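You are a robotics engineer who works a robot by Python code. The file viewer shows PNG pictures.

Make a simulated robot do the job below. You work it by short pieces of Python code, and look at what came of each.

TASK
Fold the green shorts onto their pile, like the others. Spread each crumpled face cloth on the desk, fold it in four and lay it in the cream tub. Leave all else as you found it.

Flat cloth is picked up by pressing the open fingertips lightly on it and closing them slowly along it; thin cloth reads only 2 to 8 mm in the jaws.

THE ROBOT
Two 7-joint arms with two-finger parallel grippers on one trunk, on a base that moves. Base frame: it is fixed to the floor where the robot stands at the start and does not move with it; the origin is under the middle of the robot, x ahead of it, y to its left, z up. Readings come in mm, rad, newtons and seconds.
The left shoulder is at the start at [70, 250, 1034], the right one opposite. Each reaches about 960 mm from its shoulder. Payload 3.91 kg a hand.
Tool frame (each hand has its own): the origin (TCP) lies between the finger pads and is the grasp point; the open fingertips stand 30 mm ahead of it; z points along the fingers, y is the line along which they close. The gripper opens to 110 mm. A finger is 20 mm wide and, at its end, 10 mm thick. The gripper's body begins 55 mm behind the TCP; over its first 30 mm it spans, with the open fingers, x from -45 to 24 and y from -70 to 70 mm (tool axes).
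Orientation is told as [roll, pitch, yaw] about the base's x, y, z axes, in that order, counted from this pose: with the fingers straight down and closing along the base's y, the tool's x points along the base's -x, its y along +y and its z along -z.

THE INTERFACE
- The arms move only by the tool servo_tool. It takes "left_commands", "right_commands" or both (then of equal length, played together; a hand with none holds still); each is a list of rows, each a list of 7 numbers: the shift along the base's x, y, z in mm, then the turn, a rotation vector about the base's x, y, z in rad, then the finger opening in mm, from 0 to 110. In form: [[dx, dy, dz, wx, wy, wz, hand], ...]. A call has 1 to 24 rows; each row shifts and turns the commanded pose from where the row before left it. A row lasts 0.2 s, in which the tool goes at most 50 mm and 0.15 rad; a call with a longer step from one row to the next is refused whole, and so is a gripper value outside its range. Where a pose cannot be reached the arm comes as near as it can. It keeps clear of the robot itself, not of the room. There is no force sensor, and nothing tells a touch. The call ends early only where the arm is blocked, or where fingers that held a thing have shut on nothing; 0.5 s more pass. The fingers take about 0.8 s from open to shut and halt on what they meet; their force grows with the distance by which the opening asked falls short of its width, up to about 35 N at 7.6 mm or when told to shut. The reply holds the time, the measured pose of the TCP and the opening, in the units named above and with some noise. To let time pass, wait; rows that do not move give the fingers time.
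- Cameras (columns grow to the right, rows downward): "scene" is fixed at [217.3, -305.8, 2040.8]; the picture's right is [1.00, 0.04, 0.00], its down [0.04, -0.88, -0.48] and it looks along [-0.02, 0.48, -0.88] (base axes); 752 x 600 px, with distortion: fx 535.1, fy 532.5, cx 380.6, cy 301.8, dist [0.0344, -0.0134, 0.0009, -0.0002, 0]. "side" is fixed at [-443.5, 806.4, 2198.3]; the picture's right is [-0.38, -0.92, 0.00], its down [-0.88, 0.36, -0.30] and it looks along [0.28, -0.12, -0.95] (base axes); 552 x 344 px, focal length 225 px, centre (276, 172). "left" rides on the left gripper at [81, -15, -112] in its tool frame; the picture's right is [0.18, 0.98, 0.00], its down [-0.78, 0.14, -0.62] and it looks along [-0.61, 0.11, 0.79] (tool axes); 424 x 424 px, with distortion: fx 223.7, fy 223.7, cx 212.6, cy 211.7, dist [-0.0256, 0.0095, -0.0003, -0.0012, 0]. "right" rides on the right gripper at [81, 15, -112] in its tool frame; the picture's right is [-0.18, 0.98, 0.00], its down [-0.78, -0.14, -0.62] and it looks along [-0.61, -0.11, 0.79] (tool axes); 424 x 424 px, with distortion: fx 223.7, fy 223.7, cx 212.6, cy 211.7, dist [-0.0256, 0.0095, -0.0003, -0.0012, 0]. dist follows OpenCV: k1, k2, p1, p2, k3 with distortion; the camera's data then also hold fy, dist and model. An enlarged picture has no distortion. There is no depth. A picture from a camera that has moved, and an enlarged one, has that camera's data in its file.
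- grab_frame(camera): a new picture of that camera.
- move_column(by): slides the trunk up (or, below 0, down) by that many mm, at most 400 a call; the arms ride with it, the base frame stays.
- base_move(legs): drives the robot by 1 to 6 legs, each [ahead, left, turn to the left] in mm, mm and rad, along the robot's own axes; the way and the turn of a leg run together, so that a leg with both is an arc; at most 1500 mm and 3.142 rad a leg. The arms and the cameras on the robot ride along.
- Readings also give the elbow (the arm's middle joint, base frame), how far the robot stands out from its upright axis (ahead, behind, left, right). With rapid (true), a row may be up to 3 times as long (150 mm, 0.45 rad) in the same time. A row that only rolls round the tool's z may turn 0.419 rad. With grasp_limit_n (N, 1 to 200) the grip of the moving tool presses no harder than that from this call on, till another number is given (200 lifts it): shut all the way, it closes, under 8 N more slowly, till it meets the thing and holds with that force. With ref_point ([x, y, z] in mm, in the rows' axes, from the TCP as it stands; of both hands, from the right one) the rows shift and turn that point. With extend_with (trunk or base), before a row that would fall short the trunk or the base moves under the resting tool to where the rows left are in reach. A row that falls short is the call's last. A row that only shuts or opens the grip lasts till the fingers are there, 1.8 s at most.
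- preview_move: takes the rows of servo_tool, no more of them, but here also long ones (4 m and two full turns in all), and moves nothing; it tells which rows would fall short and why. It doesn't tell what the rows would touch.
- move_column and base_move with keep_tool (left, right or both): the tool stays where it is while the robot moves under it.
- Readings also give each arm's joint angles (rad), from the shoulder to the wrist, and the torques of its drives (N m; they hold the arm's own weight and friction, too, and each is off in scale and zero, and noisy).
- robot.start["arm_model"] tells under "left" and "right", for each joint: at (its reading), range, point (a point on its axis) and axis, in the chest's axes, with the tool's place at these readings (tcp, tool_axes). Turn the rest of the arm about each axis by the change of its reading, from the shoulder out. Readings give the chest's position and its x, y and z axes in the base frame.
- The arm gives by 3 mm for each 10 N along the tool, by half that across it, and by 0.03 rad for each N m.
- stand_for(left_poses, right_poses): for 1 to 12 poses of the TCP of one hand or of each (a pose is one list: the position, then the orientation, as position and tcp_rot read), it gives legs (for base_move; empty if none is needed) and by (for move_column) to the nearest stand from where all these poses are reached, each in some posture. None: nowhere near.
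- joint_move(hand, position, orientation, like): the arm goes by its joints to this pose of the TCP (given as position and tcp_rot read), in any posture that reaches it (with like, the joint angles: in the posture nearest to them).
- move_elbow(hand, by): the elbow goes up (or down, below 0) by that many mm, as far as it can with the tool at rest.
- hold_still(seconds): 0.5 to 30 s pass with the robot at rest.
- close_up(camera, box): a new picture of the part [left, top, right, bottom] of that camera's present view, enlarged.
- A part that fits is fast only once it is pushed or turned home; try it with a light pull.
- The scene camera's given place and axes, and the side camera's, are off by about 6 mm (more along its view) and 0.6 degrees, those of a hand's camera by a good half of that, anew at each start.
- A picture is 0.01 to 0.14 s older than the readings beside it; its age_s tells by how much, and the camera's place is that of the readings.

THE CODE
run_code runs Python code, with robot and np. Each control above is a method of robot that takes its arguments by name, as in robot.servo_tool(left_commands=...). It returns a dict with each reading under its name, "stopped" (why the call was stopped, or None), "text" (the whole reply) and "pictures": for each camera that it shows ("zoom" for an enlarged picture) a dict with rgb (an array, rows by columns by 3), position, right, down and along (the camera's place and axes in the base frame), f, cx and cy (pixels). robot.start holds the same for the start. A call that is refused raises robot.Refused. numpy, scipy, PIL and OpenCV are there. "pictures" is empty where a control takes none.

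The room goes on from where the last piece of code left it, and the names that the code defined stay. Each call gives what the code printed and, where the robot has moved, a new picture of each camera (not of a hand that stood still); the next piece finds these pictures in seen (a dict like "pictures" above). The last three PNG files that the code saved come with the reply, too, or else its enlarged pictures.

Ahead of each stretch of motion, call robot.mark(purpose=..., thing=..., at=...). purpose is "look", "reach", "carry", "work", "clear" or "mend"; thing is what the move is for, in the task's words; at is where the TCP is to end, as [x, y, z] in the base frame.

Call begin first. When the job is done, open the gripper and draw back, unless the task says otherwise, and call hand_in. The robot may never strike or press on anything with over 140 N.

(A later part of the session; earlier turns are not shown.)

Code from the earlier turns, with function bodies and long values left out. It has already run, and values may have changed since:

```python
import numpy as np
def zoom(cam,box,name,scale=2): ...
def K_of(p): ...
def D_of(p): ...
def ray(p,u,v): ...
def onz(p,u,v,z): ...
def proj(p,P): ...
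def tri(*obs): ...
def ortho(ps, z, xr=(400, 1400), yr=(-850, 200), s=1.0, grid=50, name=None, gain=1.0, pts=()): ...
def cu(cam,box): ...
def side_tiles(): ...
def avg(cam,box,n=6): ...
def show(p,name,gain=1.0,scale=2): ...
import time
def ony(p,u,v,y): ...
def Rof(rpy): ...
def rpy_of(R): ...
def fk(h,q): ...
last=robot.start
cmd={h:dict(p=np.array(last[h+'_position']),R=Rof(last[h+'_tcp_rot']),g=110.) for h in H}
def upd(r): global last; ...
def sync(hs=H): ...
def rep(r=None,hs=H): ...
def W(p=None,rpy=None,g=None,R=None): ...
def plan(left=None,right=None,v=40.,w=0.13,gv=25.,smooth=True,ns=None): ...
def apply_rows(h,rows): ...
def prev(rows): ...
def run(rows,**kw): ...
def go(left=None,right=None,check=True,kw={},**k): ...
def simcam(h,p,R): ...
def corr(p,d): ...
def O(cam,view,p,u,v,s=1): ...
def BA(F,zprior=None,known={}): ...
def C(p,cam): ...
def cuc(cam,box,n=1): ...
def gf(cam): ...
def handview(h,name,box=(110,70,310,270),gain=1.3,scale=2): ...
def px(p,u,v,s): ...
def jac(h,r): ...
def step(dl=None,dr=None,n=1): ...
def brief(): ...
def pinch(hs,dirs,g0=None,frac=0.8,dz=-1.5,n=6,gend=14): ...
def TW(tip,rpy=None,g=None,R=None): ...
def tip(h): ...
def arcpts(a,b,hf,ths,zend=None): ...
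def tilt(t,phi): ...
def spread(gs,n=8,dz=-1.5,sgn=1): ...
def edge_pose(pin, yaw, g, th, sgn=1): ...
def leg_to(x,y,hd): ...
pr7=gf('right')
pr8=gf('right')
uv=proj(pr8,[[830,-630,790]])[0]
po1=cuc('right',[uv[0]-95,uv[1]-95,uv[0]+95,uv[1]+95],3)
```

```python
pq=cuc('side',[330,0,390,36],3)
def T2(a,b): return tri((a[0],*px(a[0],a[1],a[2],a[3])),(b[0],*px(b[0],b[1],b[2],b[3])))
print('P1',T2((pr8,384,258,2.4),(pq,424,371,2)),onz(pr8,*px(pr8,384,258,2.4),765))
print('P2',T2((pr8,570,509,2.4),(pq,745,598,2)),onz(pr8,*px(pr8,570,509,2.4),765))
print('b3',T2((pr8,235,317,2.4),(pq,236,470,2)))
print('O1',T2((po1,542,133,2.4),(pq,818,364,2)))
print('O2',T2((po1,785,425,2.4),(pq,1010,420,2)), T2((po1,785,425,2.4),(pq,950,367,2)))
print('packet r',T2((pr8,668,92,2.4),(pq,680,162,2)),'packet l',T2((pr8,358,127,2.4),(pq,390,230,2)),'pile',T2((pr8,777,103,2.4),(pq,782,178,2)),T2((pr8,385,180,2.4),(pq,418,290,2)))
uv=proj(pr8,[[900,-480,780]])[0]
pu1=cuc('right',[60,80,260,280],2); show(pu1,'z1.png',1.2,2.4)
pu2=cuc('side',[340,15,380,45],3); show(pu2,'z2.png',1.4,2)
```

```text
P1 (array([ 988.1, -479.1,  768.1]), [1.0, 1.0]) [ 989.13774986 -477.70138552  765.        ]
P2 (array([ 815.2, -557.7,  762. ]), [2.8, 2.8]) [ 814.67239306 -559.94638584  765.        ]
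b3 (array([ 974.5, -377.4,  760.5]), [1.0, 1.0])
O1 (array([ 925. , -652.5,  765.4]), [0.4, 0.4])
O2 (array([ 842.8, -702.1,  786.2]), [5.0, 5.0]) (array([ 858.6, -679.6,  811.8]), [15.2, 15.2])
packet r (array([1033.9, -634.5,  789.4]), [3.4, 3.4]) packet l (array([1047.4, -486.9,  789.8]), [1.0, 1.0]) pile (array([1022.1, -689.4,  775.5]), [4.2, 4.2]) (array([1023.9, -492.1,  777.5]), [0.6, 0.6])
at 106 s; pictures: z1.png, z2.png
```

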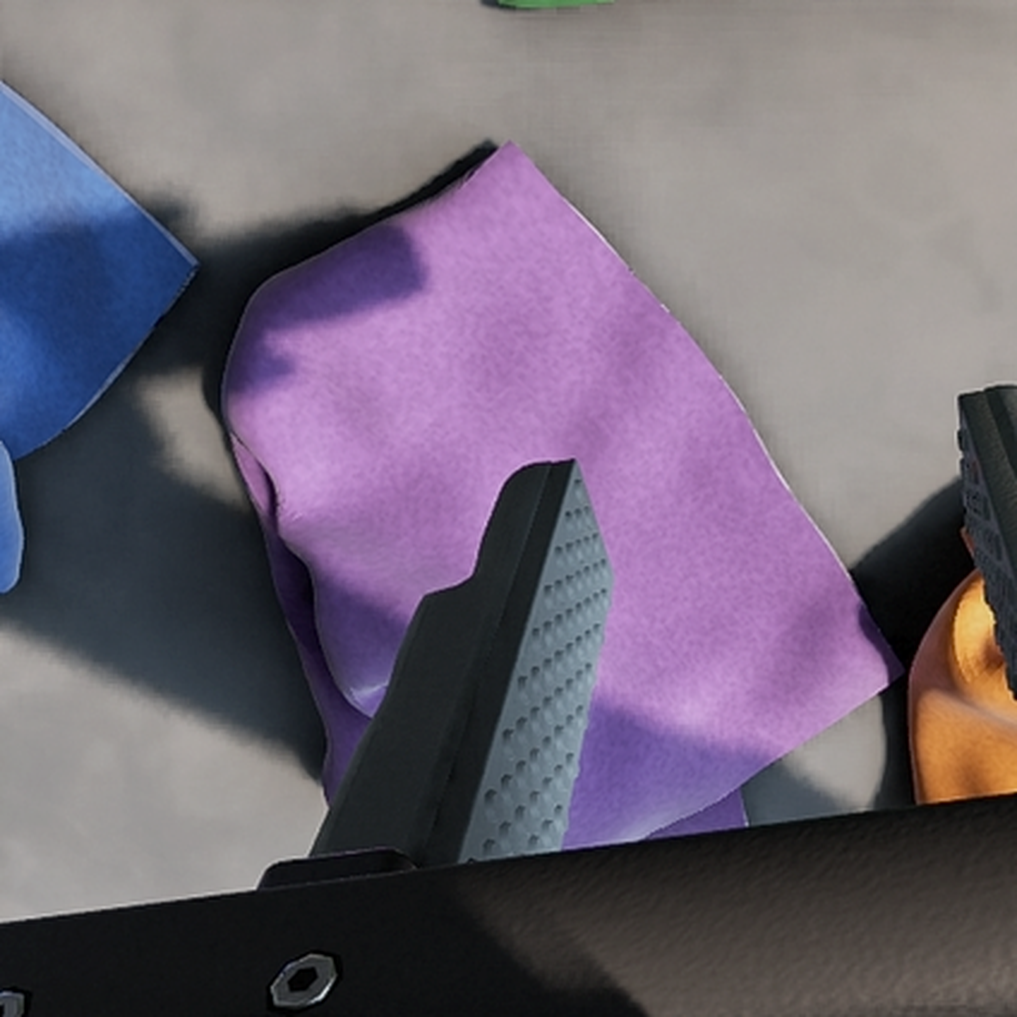

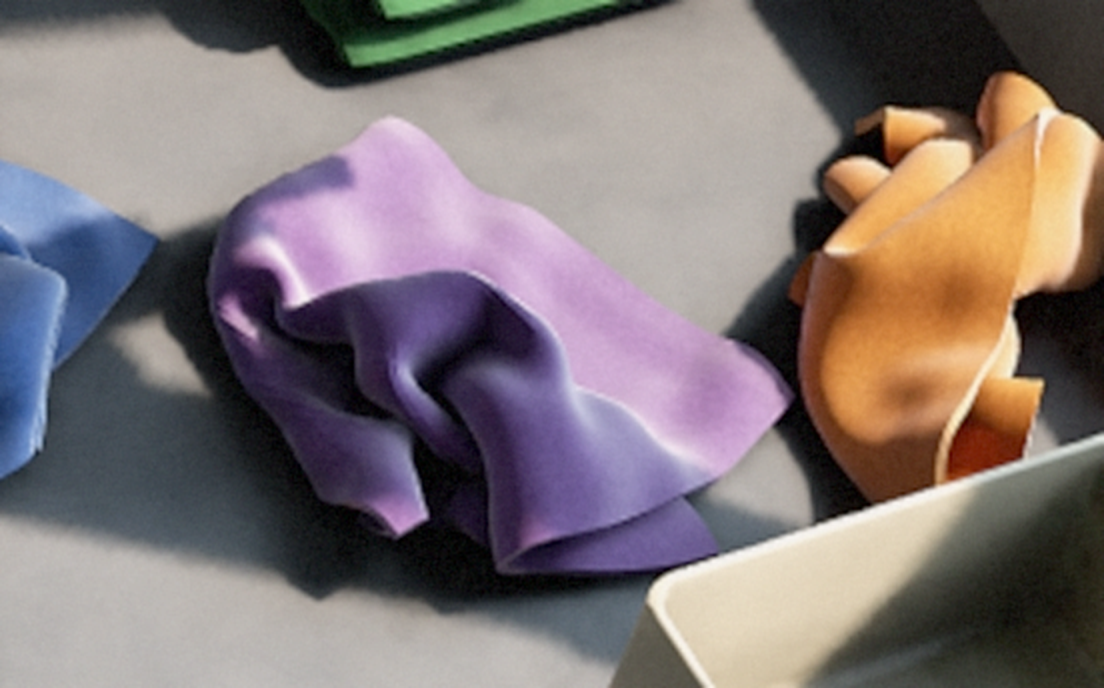

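```python
robot.mark(purpose="reach",thing="purple face cloth",at=[825,-540,795])
print(leg_to(84,-128,0.0))
r=robot.base_move(legs=[leg_to(84,-128,0.0)],keep_tool="right"); upd(r); sync(); rep()
```

```text
[33.70703148138482, 217.92737481723938, -0.817]
left [482.2, 307.5, 931.5] [-0.002, -0.002, 0.255] gap 57.8 cmd [482.2 307.5 931.5] elb [187.1, 520.0, 1037.0] 
    q [1.447, 1.52, -1.171, 2.196, 1.726, -1.791, 0.939] tq [11.7, 1.07, 6.87, -0.28, -0.25, 0.13, -0.02]
right [916.9, -541.6, 975.7] [0.002, 0.253, 3.135] gap 49.2 cmd [ 916.9 -541.6  975.7] elb [505.9, -565.2, 1076.1] 
    q [1.677, 0.539, -1.346, 0.661, -1.77, 1.56, 0.124] tq [30.38, -1.61, 6.23, 2.51, -0.22, -0.17, -0.05]
base [78.7, -130.0, 0.008] chest [85.5, -128.9, 1033.9] t 112.8
at 113 s; pictures: scene, right, left, side
```

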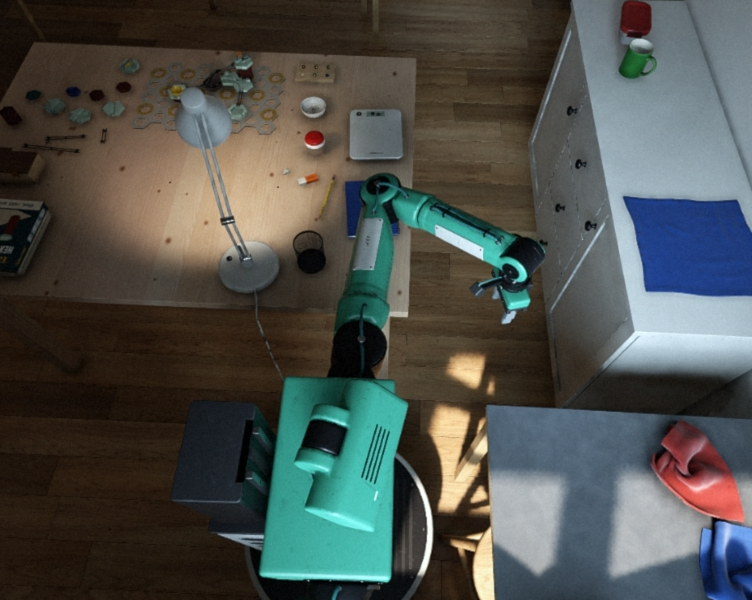

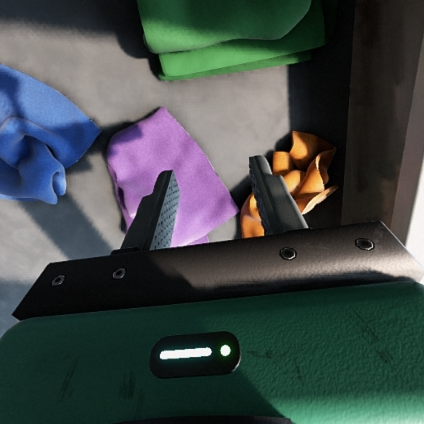

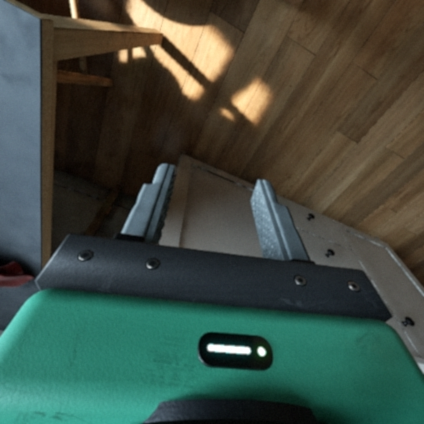

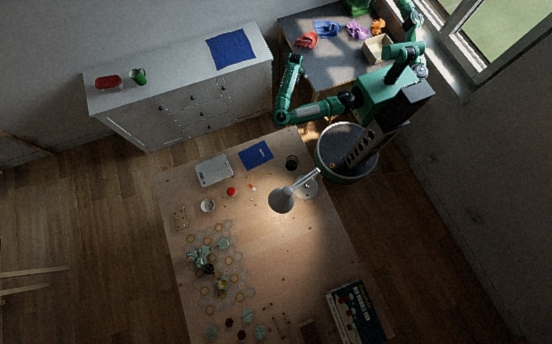

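```python
ok=go(left=[W([540,200,925],[0,0,-0.6],45),W([580,120,915],[0,0,-1.4],40)],right=[W([850,-538,910],[0,0.1,-3.8],42),W([821,-537,835],[0,0,-4.24],38)],v=40,w=0.145); rep()
def hv(h,name,box=(100,60,320,280),z=765,gain=1.4,s=3.0,half=70):
    p=cuc(h,list(box)); show(p,name+'a.png',gain,2)
    P=cmd[h]['p']; Rm=cmd[h]['R']; g=cmd[h]['g']; t=P+30*Rm[:,2]
    pts=[t+Rm@[a,b*(g/2+c),0] for a in(-10,10) for b in(-1,1) for c in (1,10)]
    ortho([p],z,xr=(P[0]-half,P[0]+half),yr=(P[1]-half,P[1]+half),s=400/half,grid=10,name=name+'b.png',gain=gain,pts=pts)
    return p
p=hv('right','r')
```

```text
left [579.5, 120.6, 915.0] [0.002, 0.002, -1.4] gap 41.8 cmd [580. 120. 915.] elb [400.1, 432.9, 1011.0] 
    q [1.45, 0.932, -1.218, 2.063, 1.623, -1.831, -0.284] tq [21.3, 0.64, 7.59, 0.77, -0.02, 0.1, -0.14]
right [821.0, -537.0, 834.4] [0.002, 0.003, 2.04] gap 37.2 cmd [ 821. -537.  835.] elb [460.0, -633.9, 999.9] 
    q [1.442, 0.745, -1.335, 1.077, -1.73, 1.653, 1.421] tq [27.33, 1.71, 9.24, 2.1, -0.25, 0.03, -0.04]
base [78.6, -130.1, 0.008] chest [86.3, -129.5, 1034.0] t 116.3
at 116 s; pictures: scene, right, left, side, ra.png, rb.png
```

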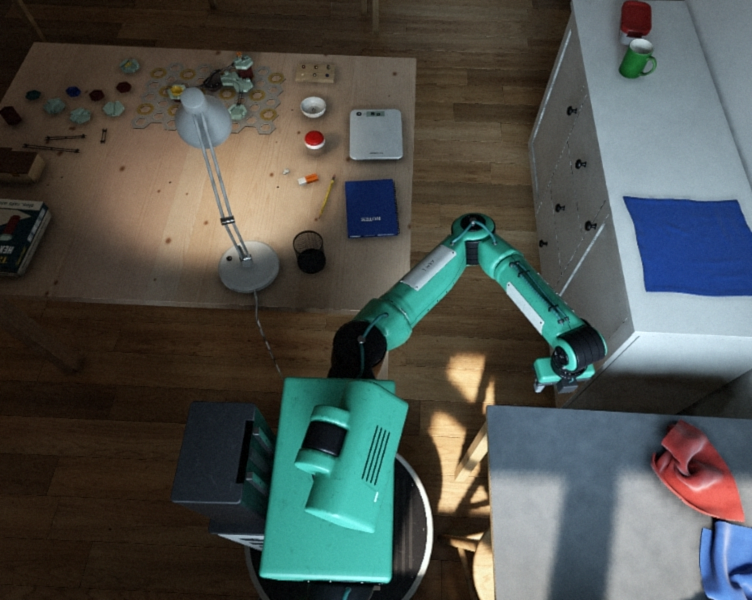

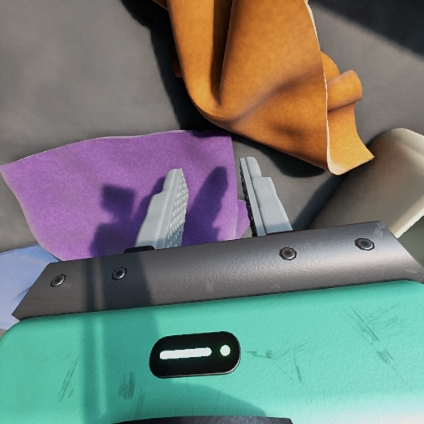

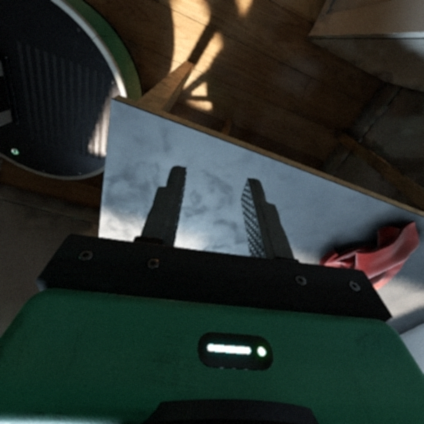

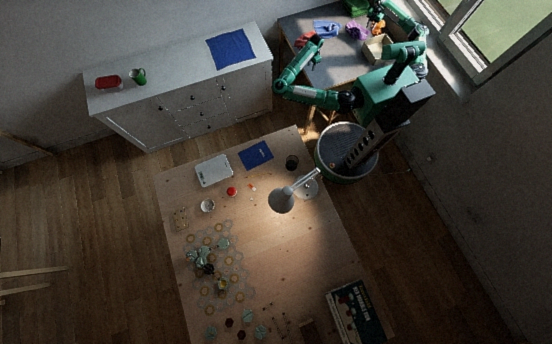

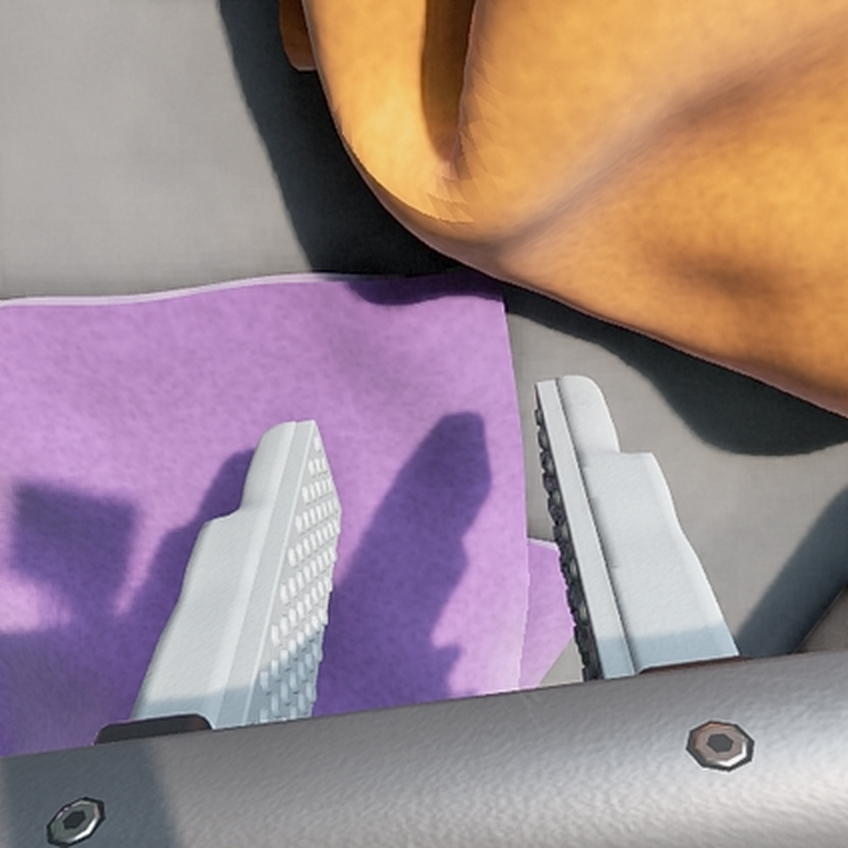

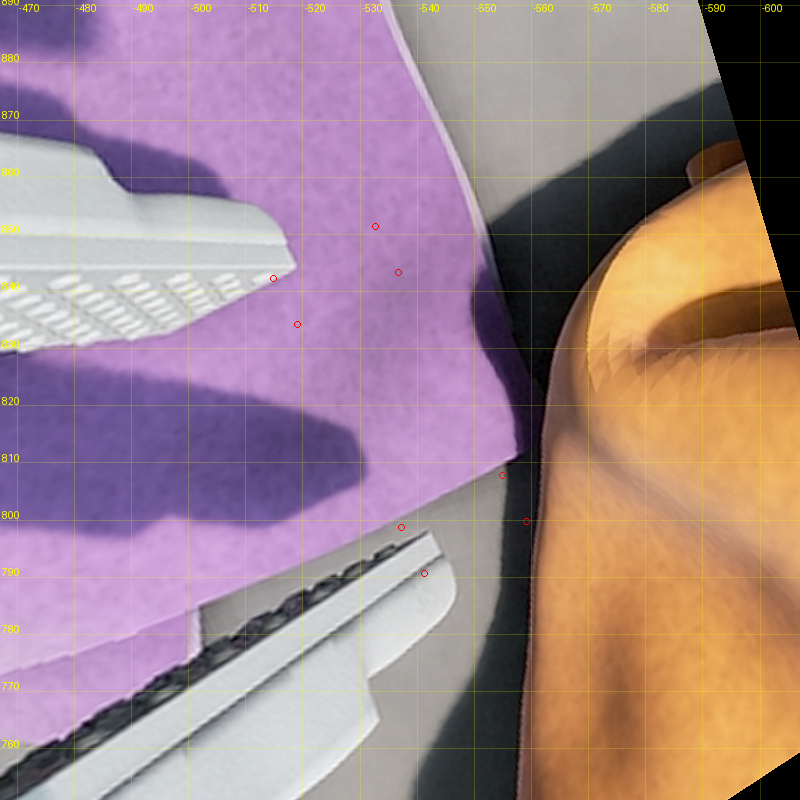

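```python
def touch(hs,thr=2.0,stepmm=1.5,maxn=4):
    for i in range(maxn):
        need=[h for h in hs if last[h+'_position'][2]-cmd[h]['p'][2]<thr]
        if not need: break
        run({h:np.array([[0,0,-stepmm,0,0,0,cmd[h]['g']]]) for h in need})
    brief()
ok=go(right=[W([820,-536,808],None,36),W([820,-536,793.5],None,36)],v=[30,10]); brief()
touch(['right'],thr=1.6,maxn=2)
p=hv('right','r')
```

```text
left [579.7, 121.0, 914.5] dz -0.5 gap 41.8 tq [22.08, 0.02, 7.5, 0.21] | right [820.6, -535.7, 796.5] dz 3.0 gap 34.2 tq [22.43, 2.61, 6.96, 2.06]
left [579.7, 121.0, 914.5] dz -0.5 gap 41.8 tq [22.08, 0.02, 7.5, 0.21] | right [820.6, -535.7, 796.5] dz 3.0 gap 34.2 tq [22.43, 2.61, 6.96, 2.06]
at 118 s; pictures: scene, right, side, ra.png, rb.png
```

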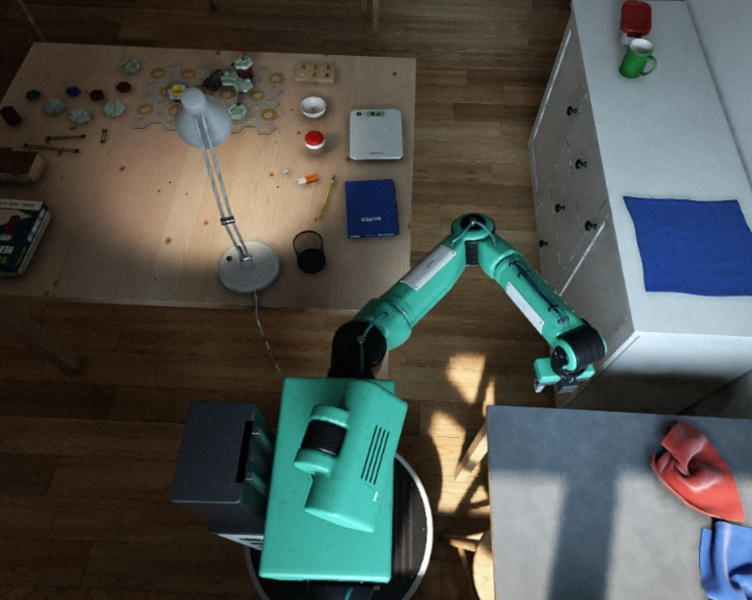

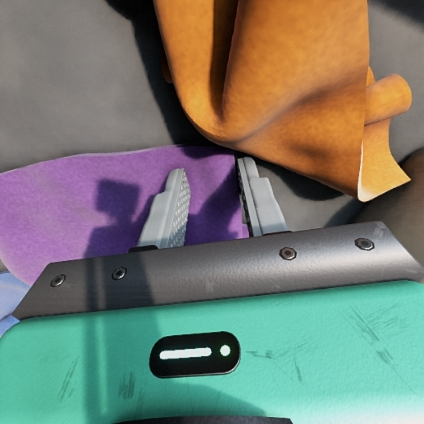

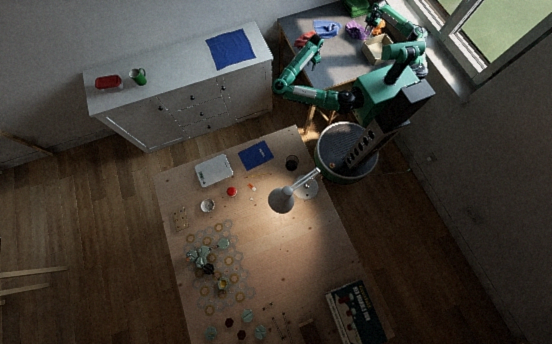

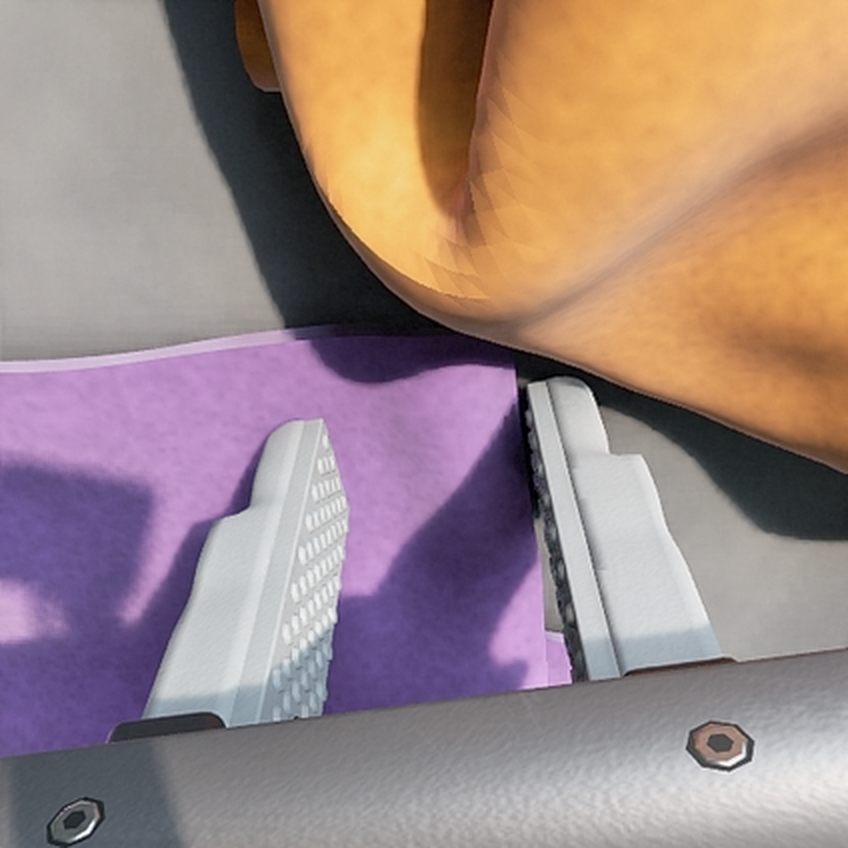

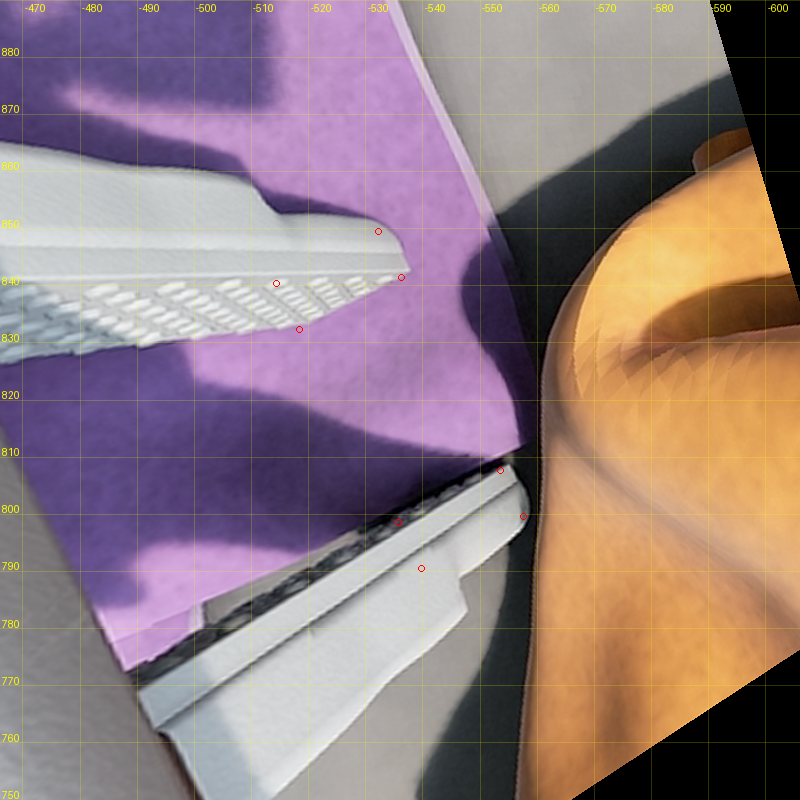

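```python
d=-cmd['right']['R'][:2,1]
pinch(['right'],[d],dz=0,n=4,gend=14,frac=0.6); brief()
p=handview('right','z1.png',(130,80,290,240),1.3,2)
```

```text
left [579.6, 121.0, 914.8] dz -0.2 gap 41.8 tq [22.24, 0.26, 7.58, 0.81] | right [825.6, -532.7, 796.6] dz 3.1 gap 6.2 tq [22.59, 1.79, 6.96, 1.83]
at 124 s; pictures: scene, right, side, z1.png
```

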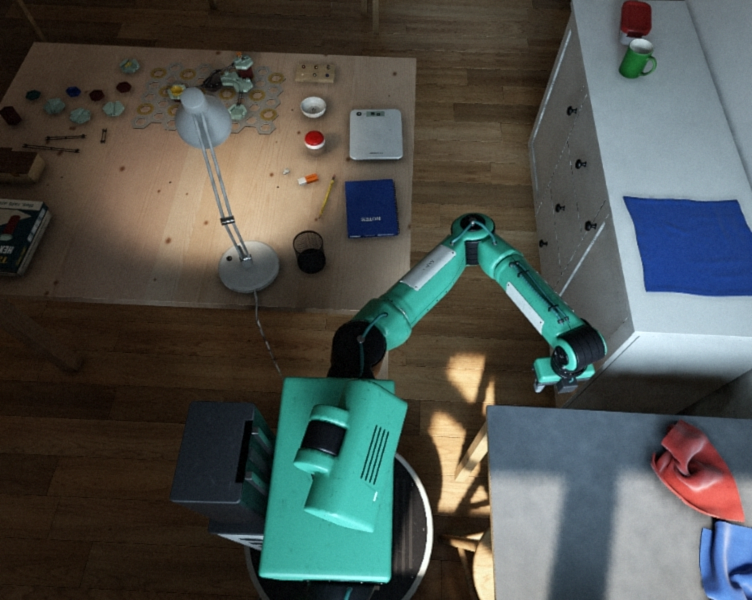

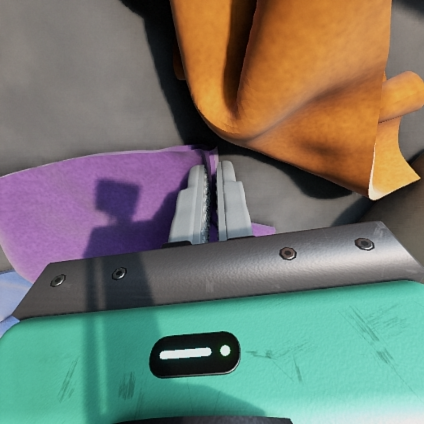

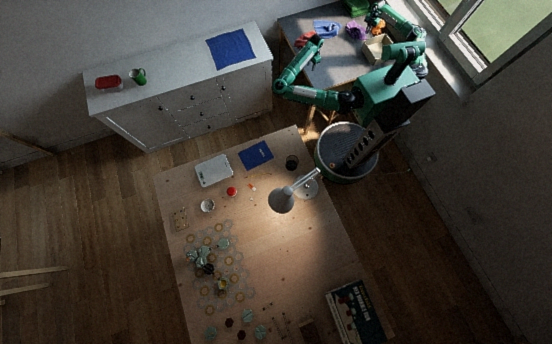

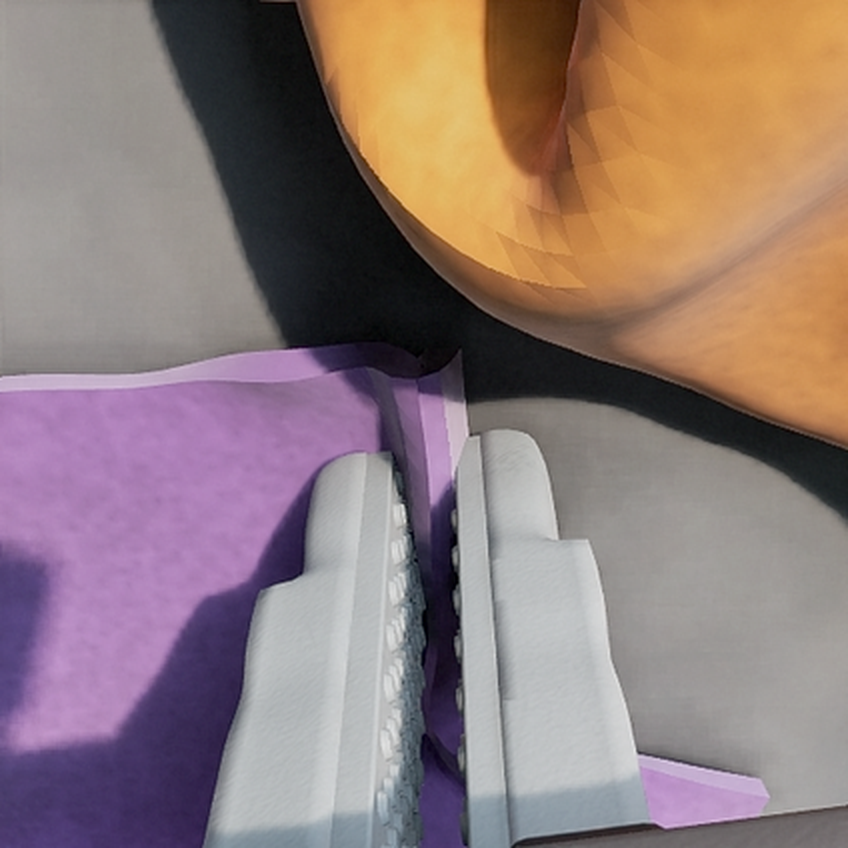

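```python
robot.mark(purpose="carry",thing="purple face cloth",at=[650,-190,1165])
ok=go(right=[TW([835,-510,850],[0,0,-4.24]),TW([810,-420,1050],[0,0,-4.35]),TW([650,-190,1140],[0,0,-4.6])],
      left=[None,None,TW([600,90,900],[0,-0.9,-1.57],40)],v=[30,45,40],w=0.145); rep()
show(cuc('scene',[520,420,752,600]),'z1.png',1.3,1.3); show(cuc('side',[290,0,400,70],2),'z2.png',1.5,2); pl=gf('left'); show(pl,'z3.png',1.3,2.2)
```

```text
left [599.0, 114.8, 918.3] [0.0, -0.902, -1.571] gap 41.8 cmd [600.  113.5 918.6] elb [307.0, 482.0, 960.1] 
    q [1.07, 1.157, -0.942, 1.946, 2.138, -1.201, -0.923] tq [18.46, 6.07, 7.78, 2.53, 0.39, 0.51, -0.01]
right [648.9, -189.4, 1169.8] [0.001, 0.003, 1.684] gap 4.2 cmd [ 650. -190. 1170.] elb [451.1, -494.0, 1275.9] 
    q [2.264, 0.347, -1.733, 1.381, -0.951, 1.775, 2.508] tq [22.9, -0.1, 8.41, -5.24, -0.2, 0.09, 0.05]
base [78.6, -130.1, 0.008] chest [85.7, -128.4, 1033.8] t 128.3
at 131 s; pictures: scene, right, left, side, z1.png, z2.png, z3.png
```

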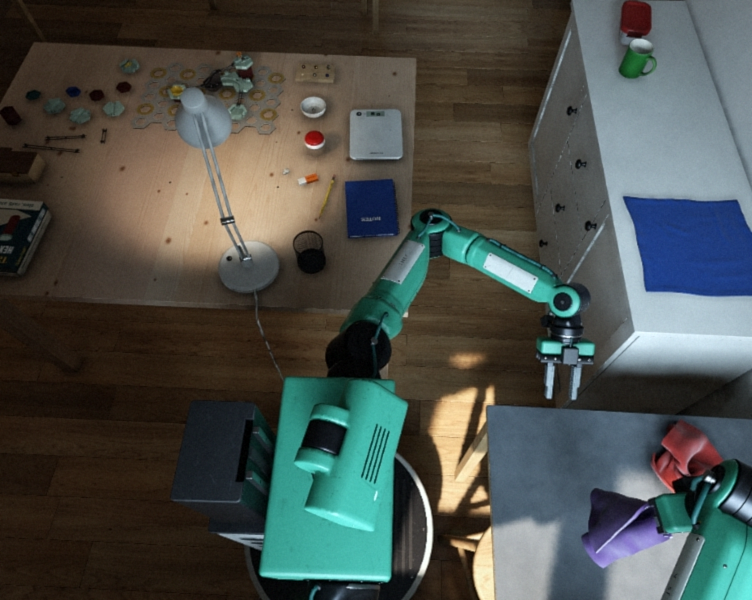

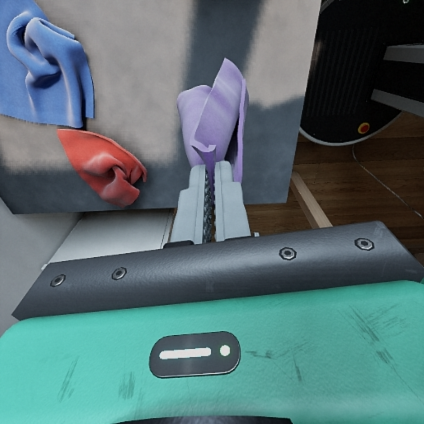

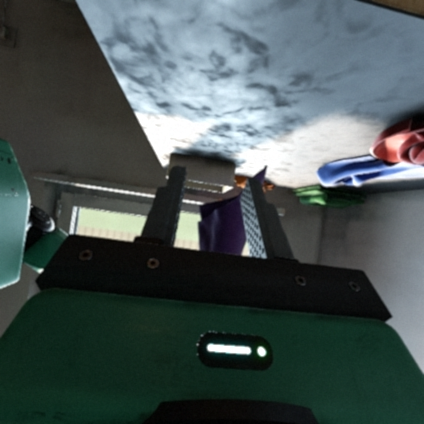

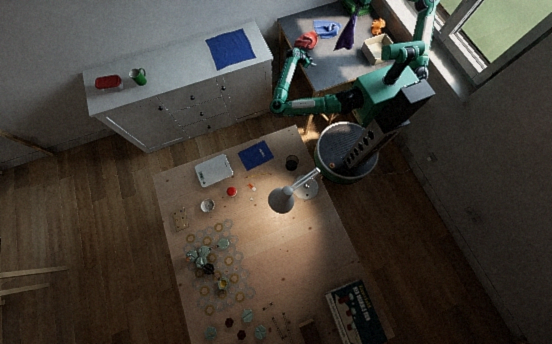

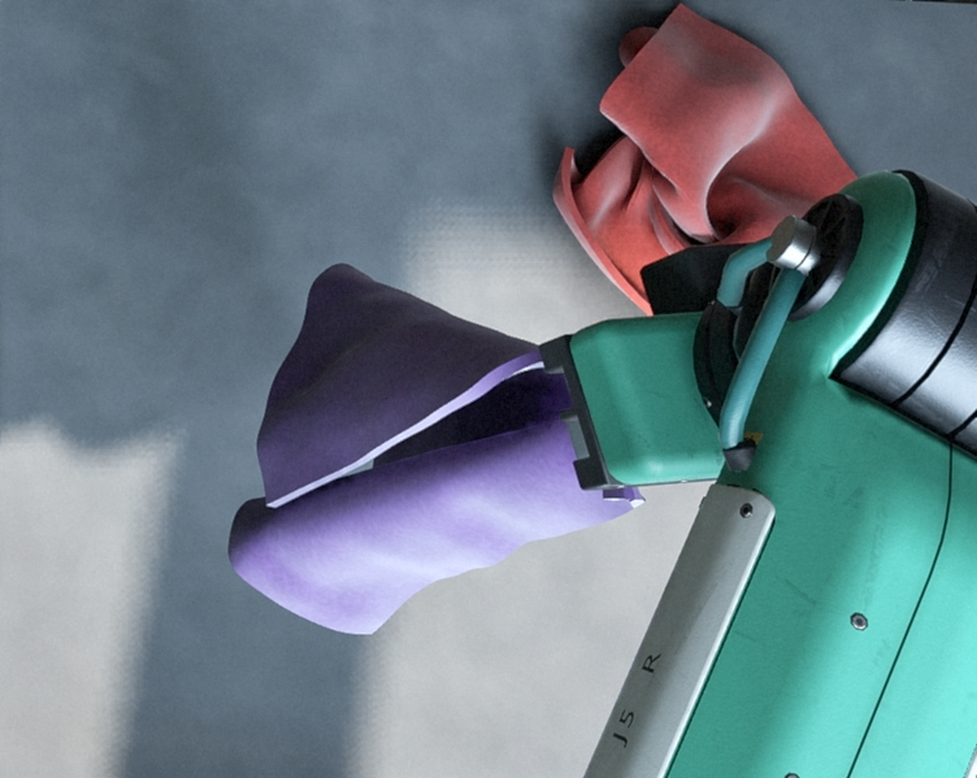

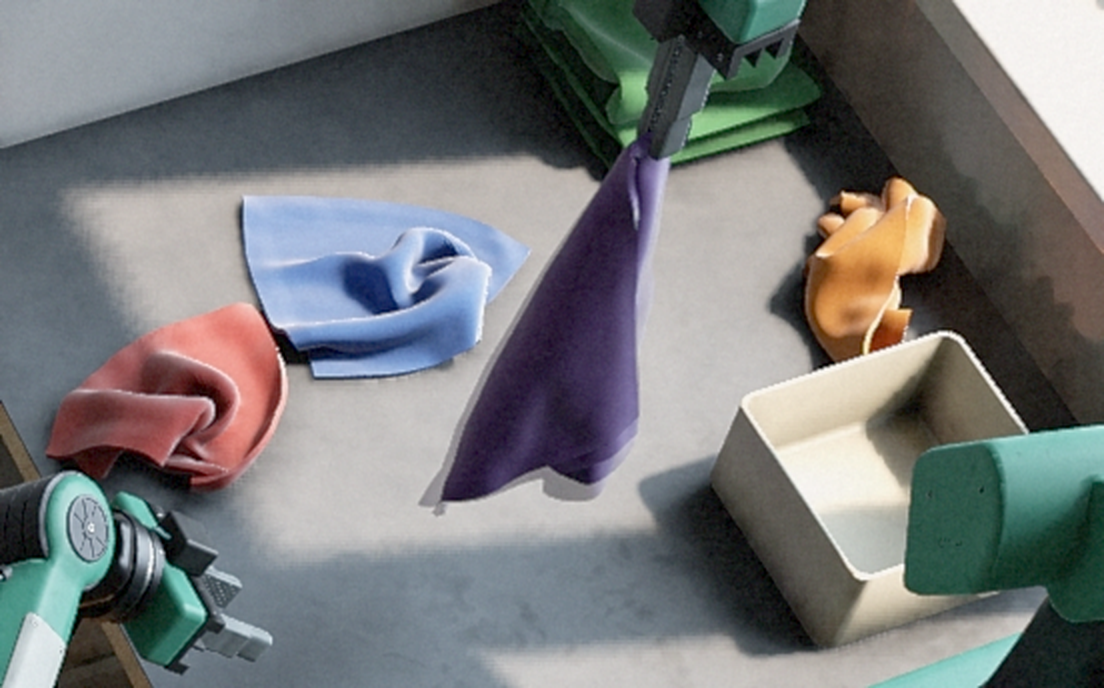

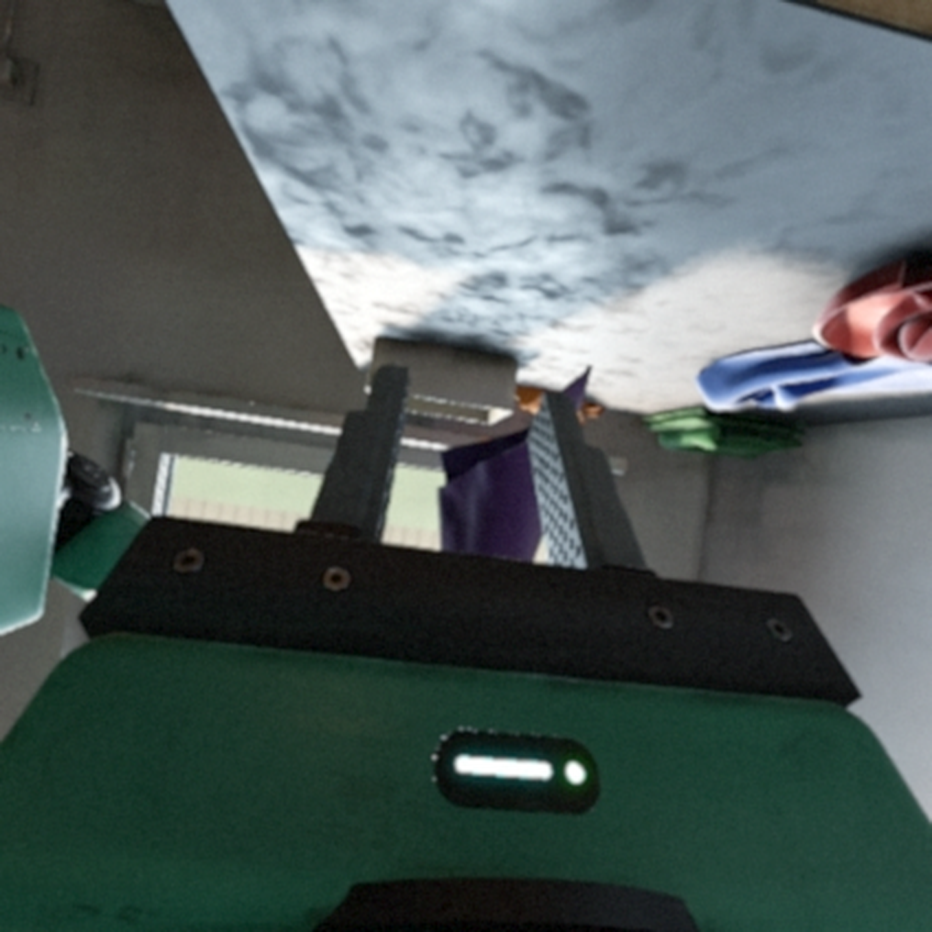

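```python
s1=cuc('scene',[560,465,700,585]); show(s1,'z1.png',1.6,1.4)
d1=cuc('side',[325,8,370,58]); show(d1,'z2.png',2.0,2.4)
r1=cuc('right',[130,40,310,220]); show(r1,'z3.png',1.2,2.4)
l1=cuc('left',[160,140,300,280]); 
```

```text
at 133 s; pictures: z1.png, z2.png, z3.png
```

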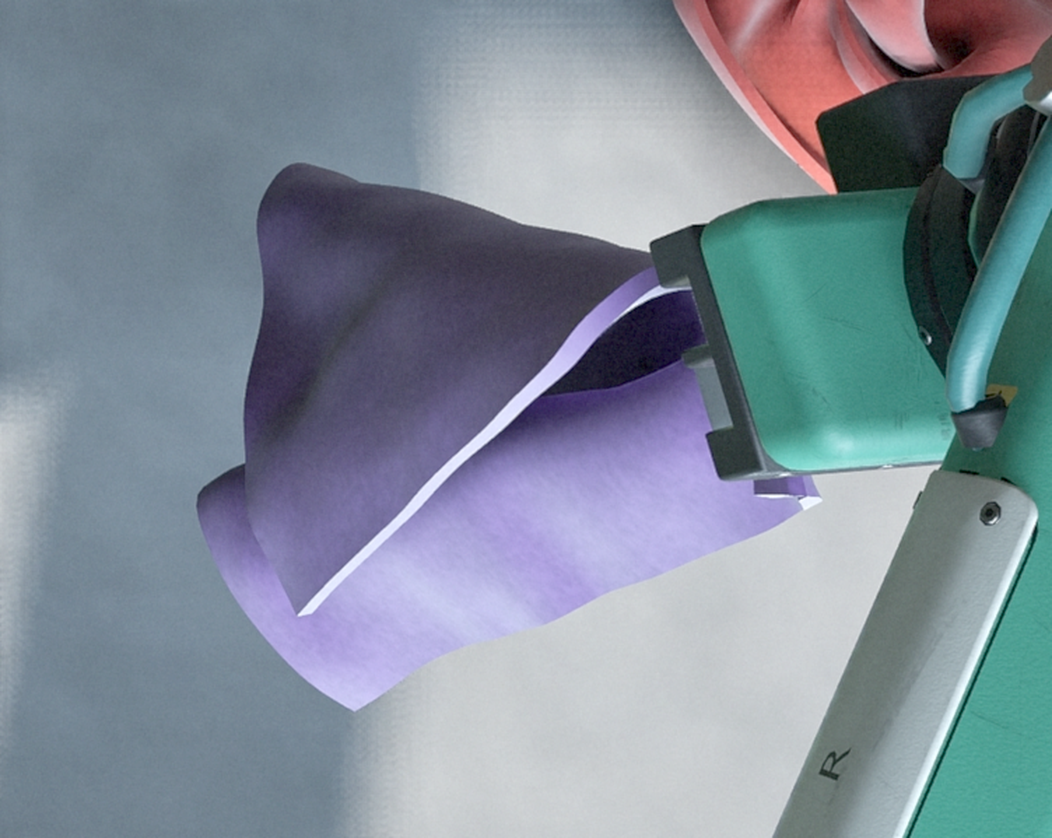

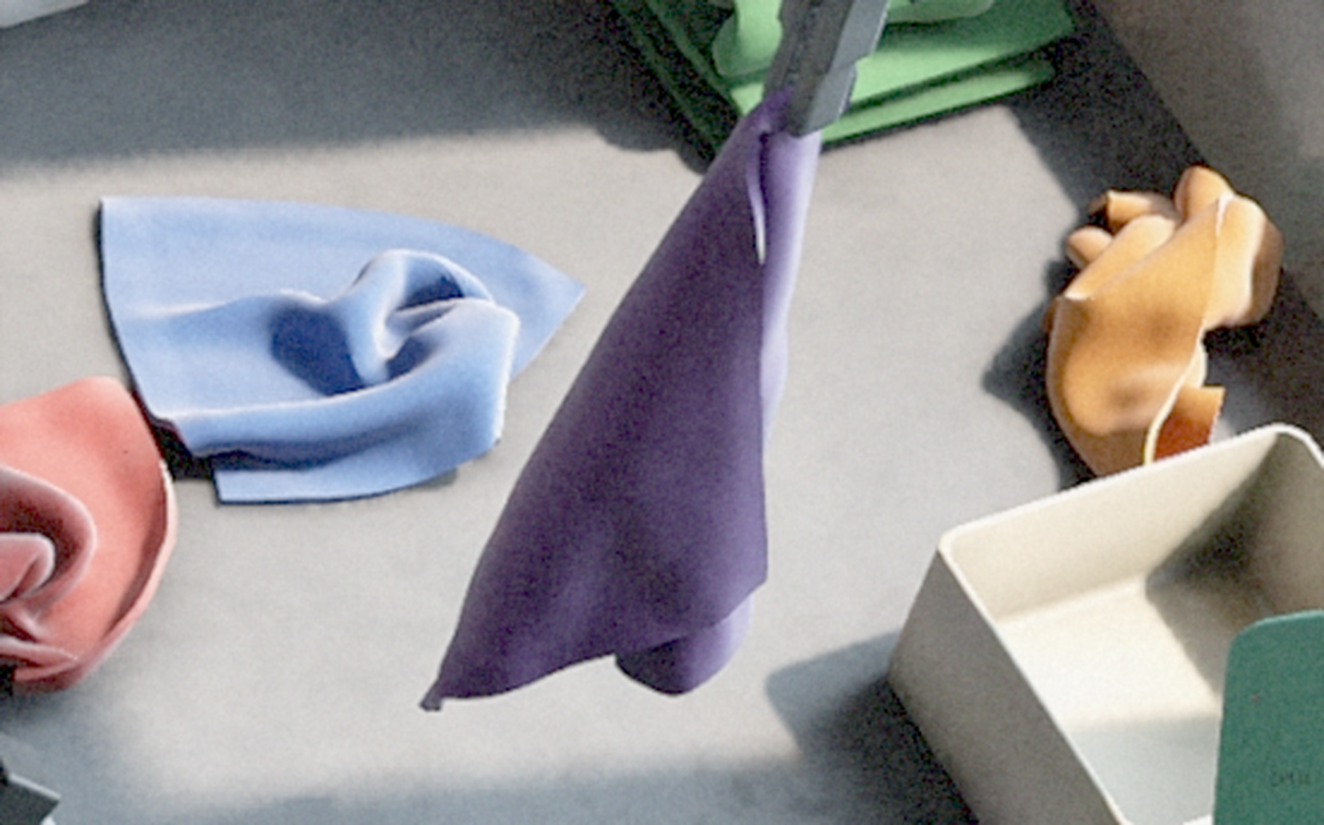

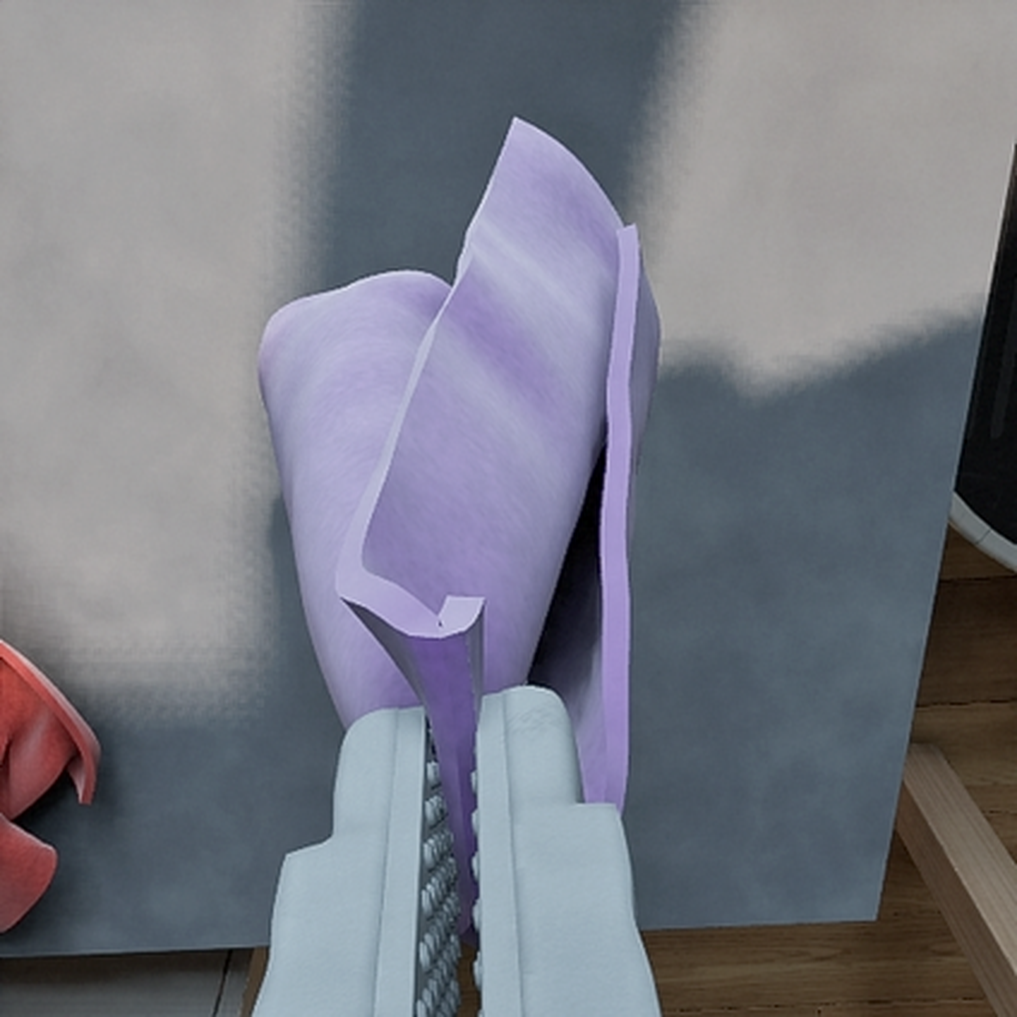

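```python
def TN(*a): return tri(*[(x[0],*px(*x)) for x in a])
print('P3',TN((s1,303,613,1.4),(r1,627,226,2.4),(d1,765,580,2.4)))
print('P1',TN((s1,355,710,1.4),(r1,515,118,2.4)))
print('P4',TN((d1,430,710,2.4),(pl,588,368,2.2)))
print('fold left',TN((s1,290,165,1.4),(d1,445,695,2.4)))
def epi(pa,ua,va,sa,pb,sb,zs):
    return [(z,onz(pa,*px(pa,ua,va,sa),z).round().tolist(),(proj(pb,[onz(pa,*px(pa,ua,va,sa),z)])[0]*sb).round().tolist()) for z in zs]
print(epi(s1,245,420,1.4,d1,2.4,(860,880,900,920)))
print(epi(s1,430,490,1.4,r1,2.4,(960,980,1000,1020)))
```

```text
P3 (array([ 610.9, -221.2,  947.2]), [3.8, 5.7, 2.1])
P1 (array([ 632.8, -242.7,  917.8]), [4.4, 4.4])
P4 (array([ 712.7, -142.1,  819.2]), [2.1, 2.1])
fold left (array([643.7, -94.6, 902.3]), [1.7, 1.7])
[(860, [634.0, -160.0, 860.0], [562.0, 746.0]), (880, [627.0, -162.0, 880.0], [587.0, 720.0]), (900, [620.0, -165.0, 900.0], [612.0, 693.0]), (920, [613.0, -167.0, 920.0], [637.0, 666.0])]
[(960, [645.0, -187.0, 960.0], [480.0, 429.0]), (980, [637.0, -189.0, 980.0], [515.0, 441.0]), (1000, [629.0, -192.0, 1000.0], [555.0, 453.0]), (1020, [621.0, -194.0, 1020.0], [600.0, 467.0])]
at 133 s; pictures: none, as the robot has not moved
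```

```python
robot.mark(purpose="reach",thing="purple face cloth",at=[700,-180,925])
ok=go(right=[TW([650,-190,1140],[0,0,-3.3]),TW([650,-190,1140],[0,0,-2.47])],left=[TW([690,10,930],[0,-1.05,-1.85],40),TW([748,-85,958],[0,-1.15,-2.09],40)],v=30,w=0.13); rep()
def look3(sbox=(560,440,720,580),dbox=(315,5,375,65),hbox=(110,60,330,280),hand='left'):
    global s1,d1,h1
    s1=cuc('scene',list(sbox)); show(s1,'z1.png',1.6,1.4)
    d1=cuc('side',list(dbox)); show(d1,'z2.png',2.0,2)
    h1=cuc(hand,list(hbox)); show(h1,'z3.png',1.5,2)
time.sleep(3)
look3()
```

```text
left [760.7, -60.4, 970.2] [-0.002, -1.152, -2.091] gap 41.8 cmd [761.6 -61.2 970.3] elb [522.0, 250.1, 958.9] 
    q [1.342, 0.365, -1.005, 1.012, 2.283, -1.688, -1.323] tq [33.01, 0.1, 6.52, 4.9, 0.47, 0.35, -0.06]
right [649.7, -190.1, 1169.8] [0.002, 0.0, -2.469] gap 4.0 cmd [ 650. -190. 1170.] elb [461.1, -497.1, 1261.9] 
    q [2.213, 0.356, -1.653, 1.384, -1.004, 1.815, 0.408] tq [22.83, 0.81, 9.01, -4.03, -0.28, 0.09, -0.16]
base [78.6, -130.1, 0.008] chest [87.0, -129.0, 1034.5] t 137.1
at 140 s; pictures: scene, right, left, side, z1.png, z2.png, z3.png
```

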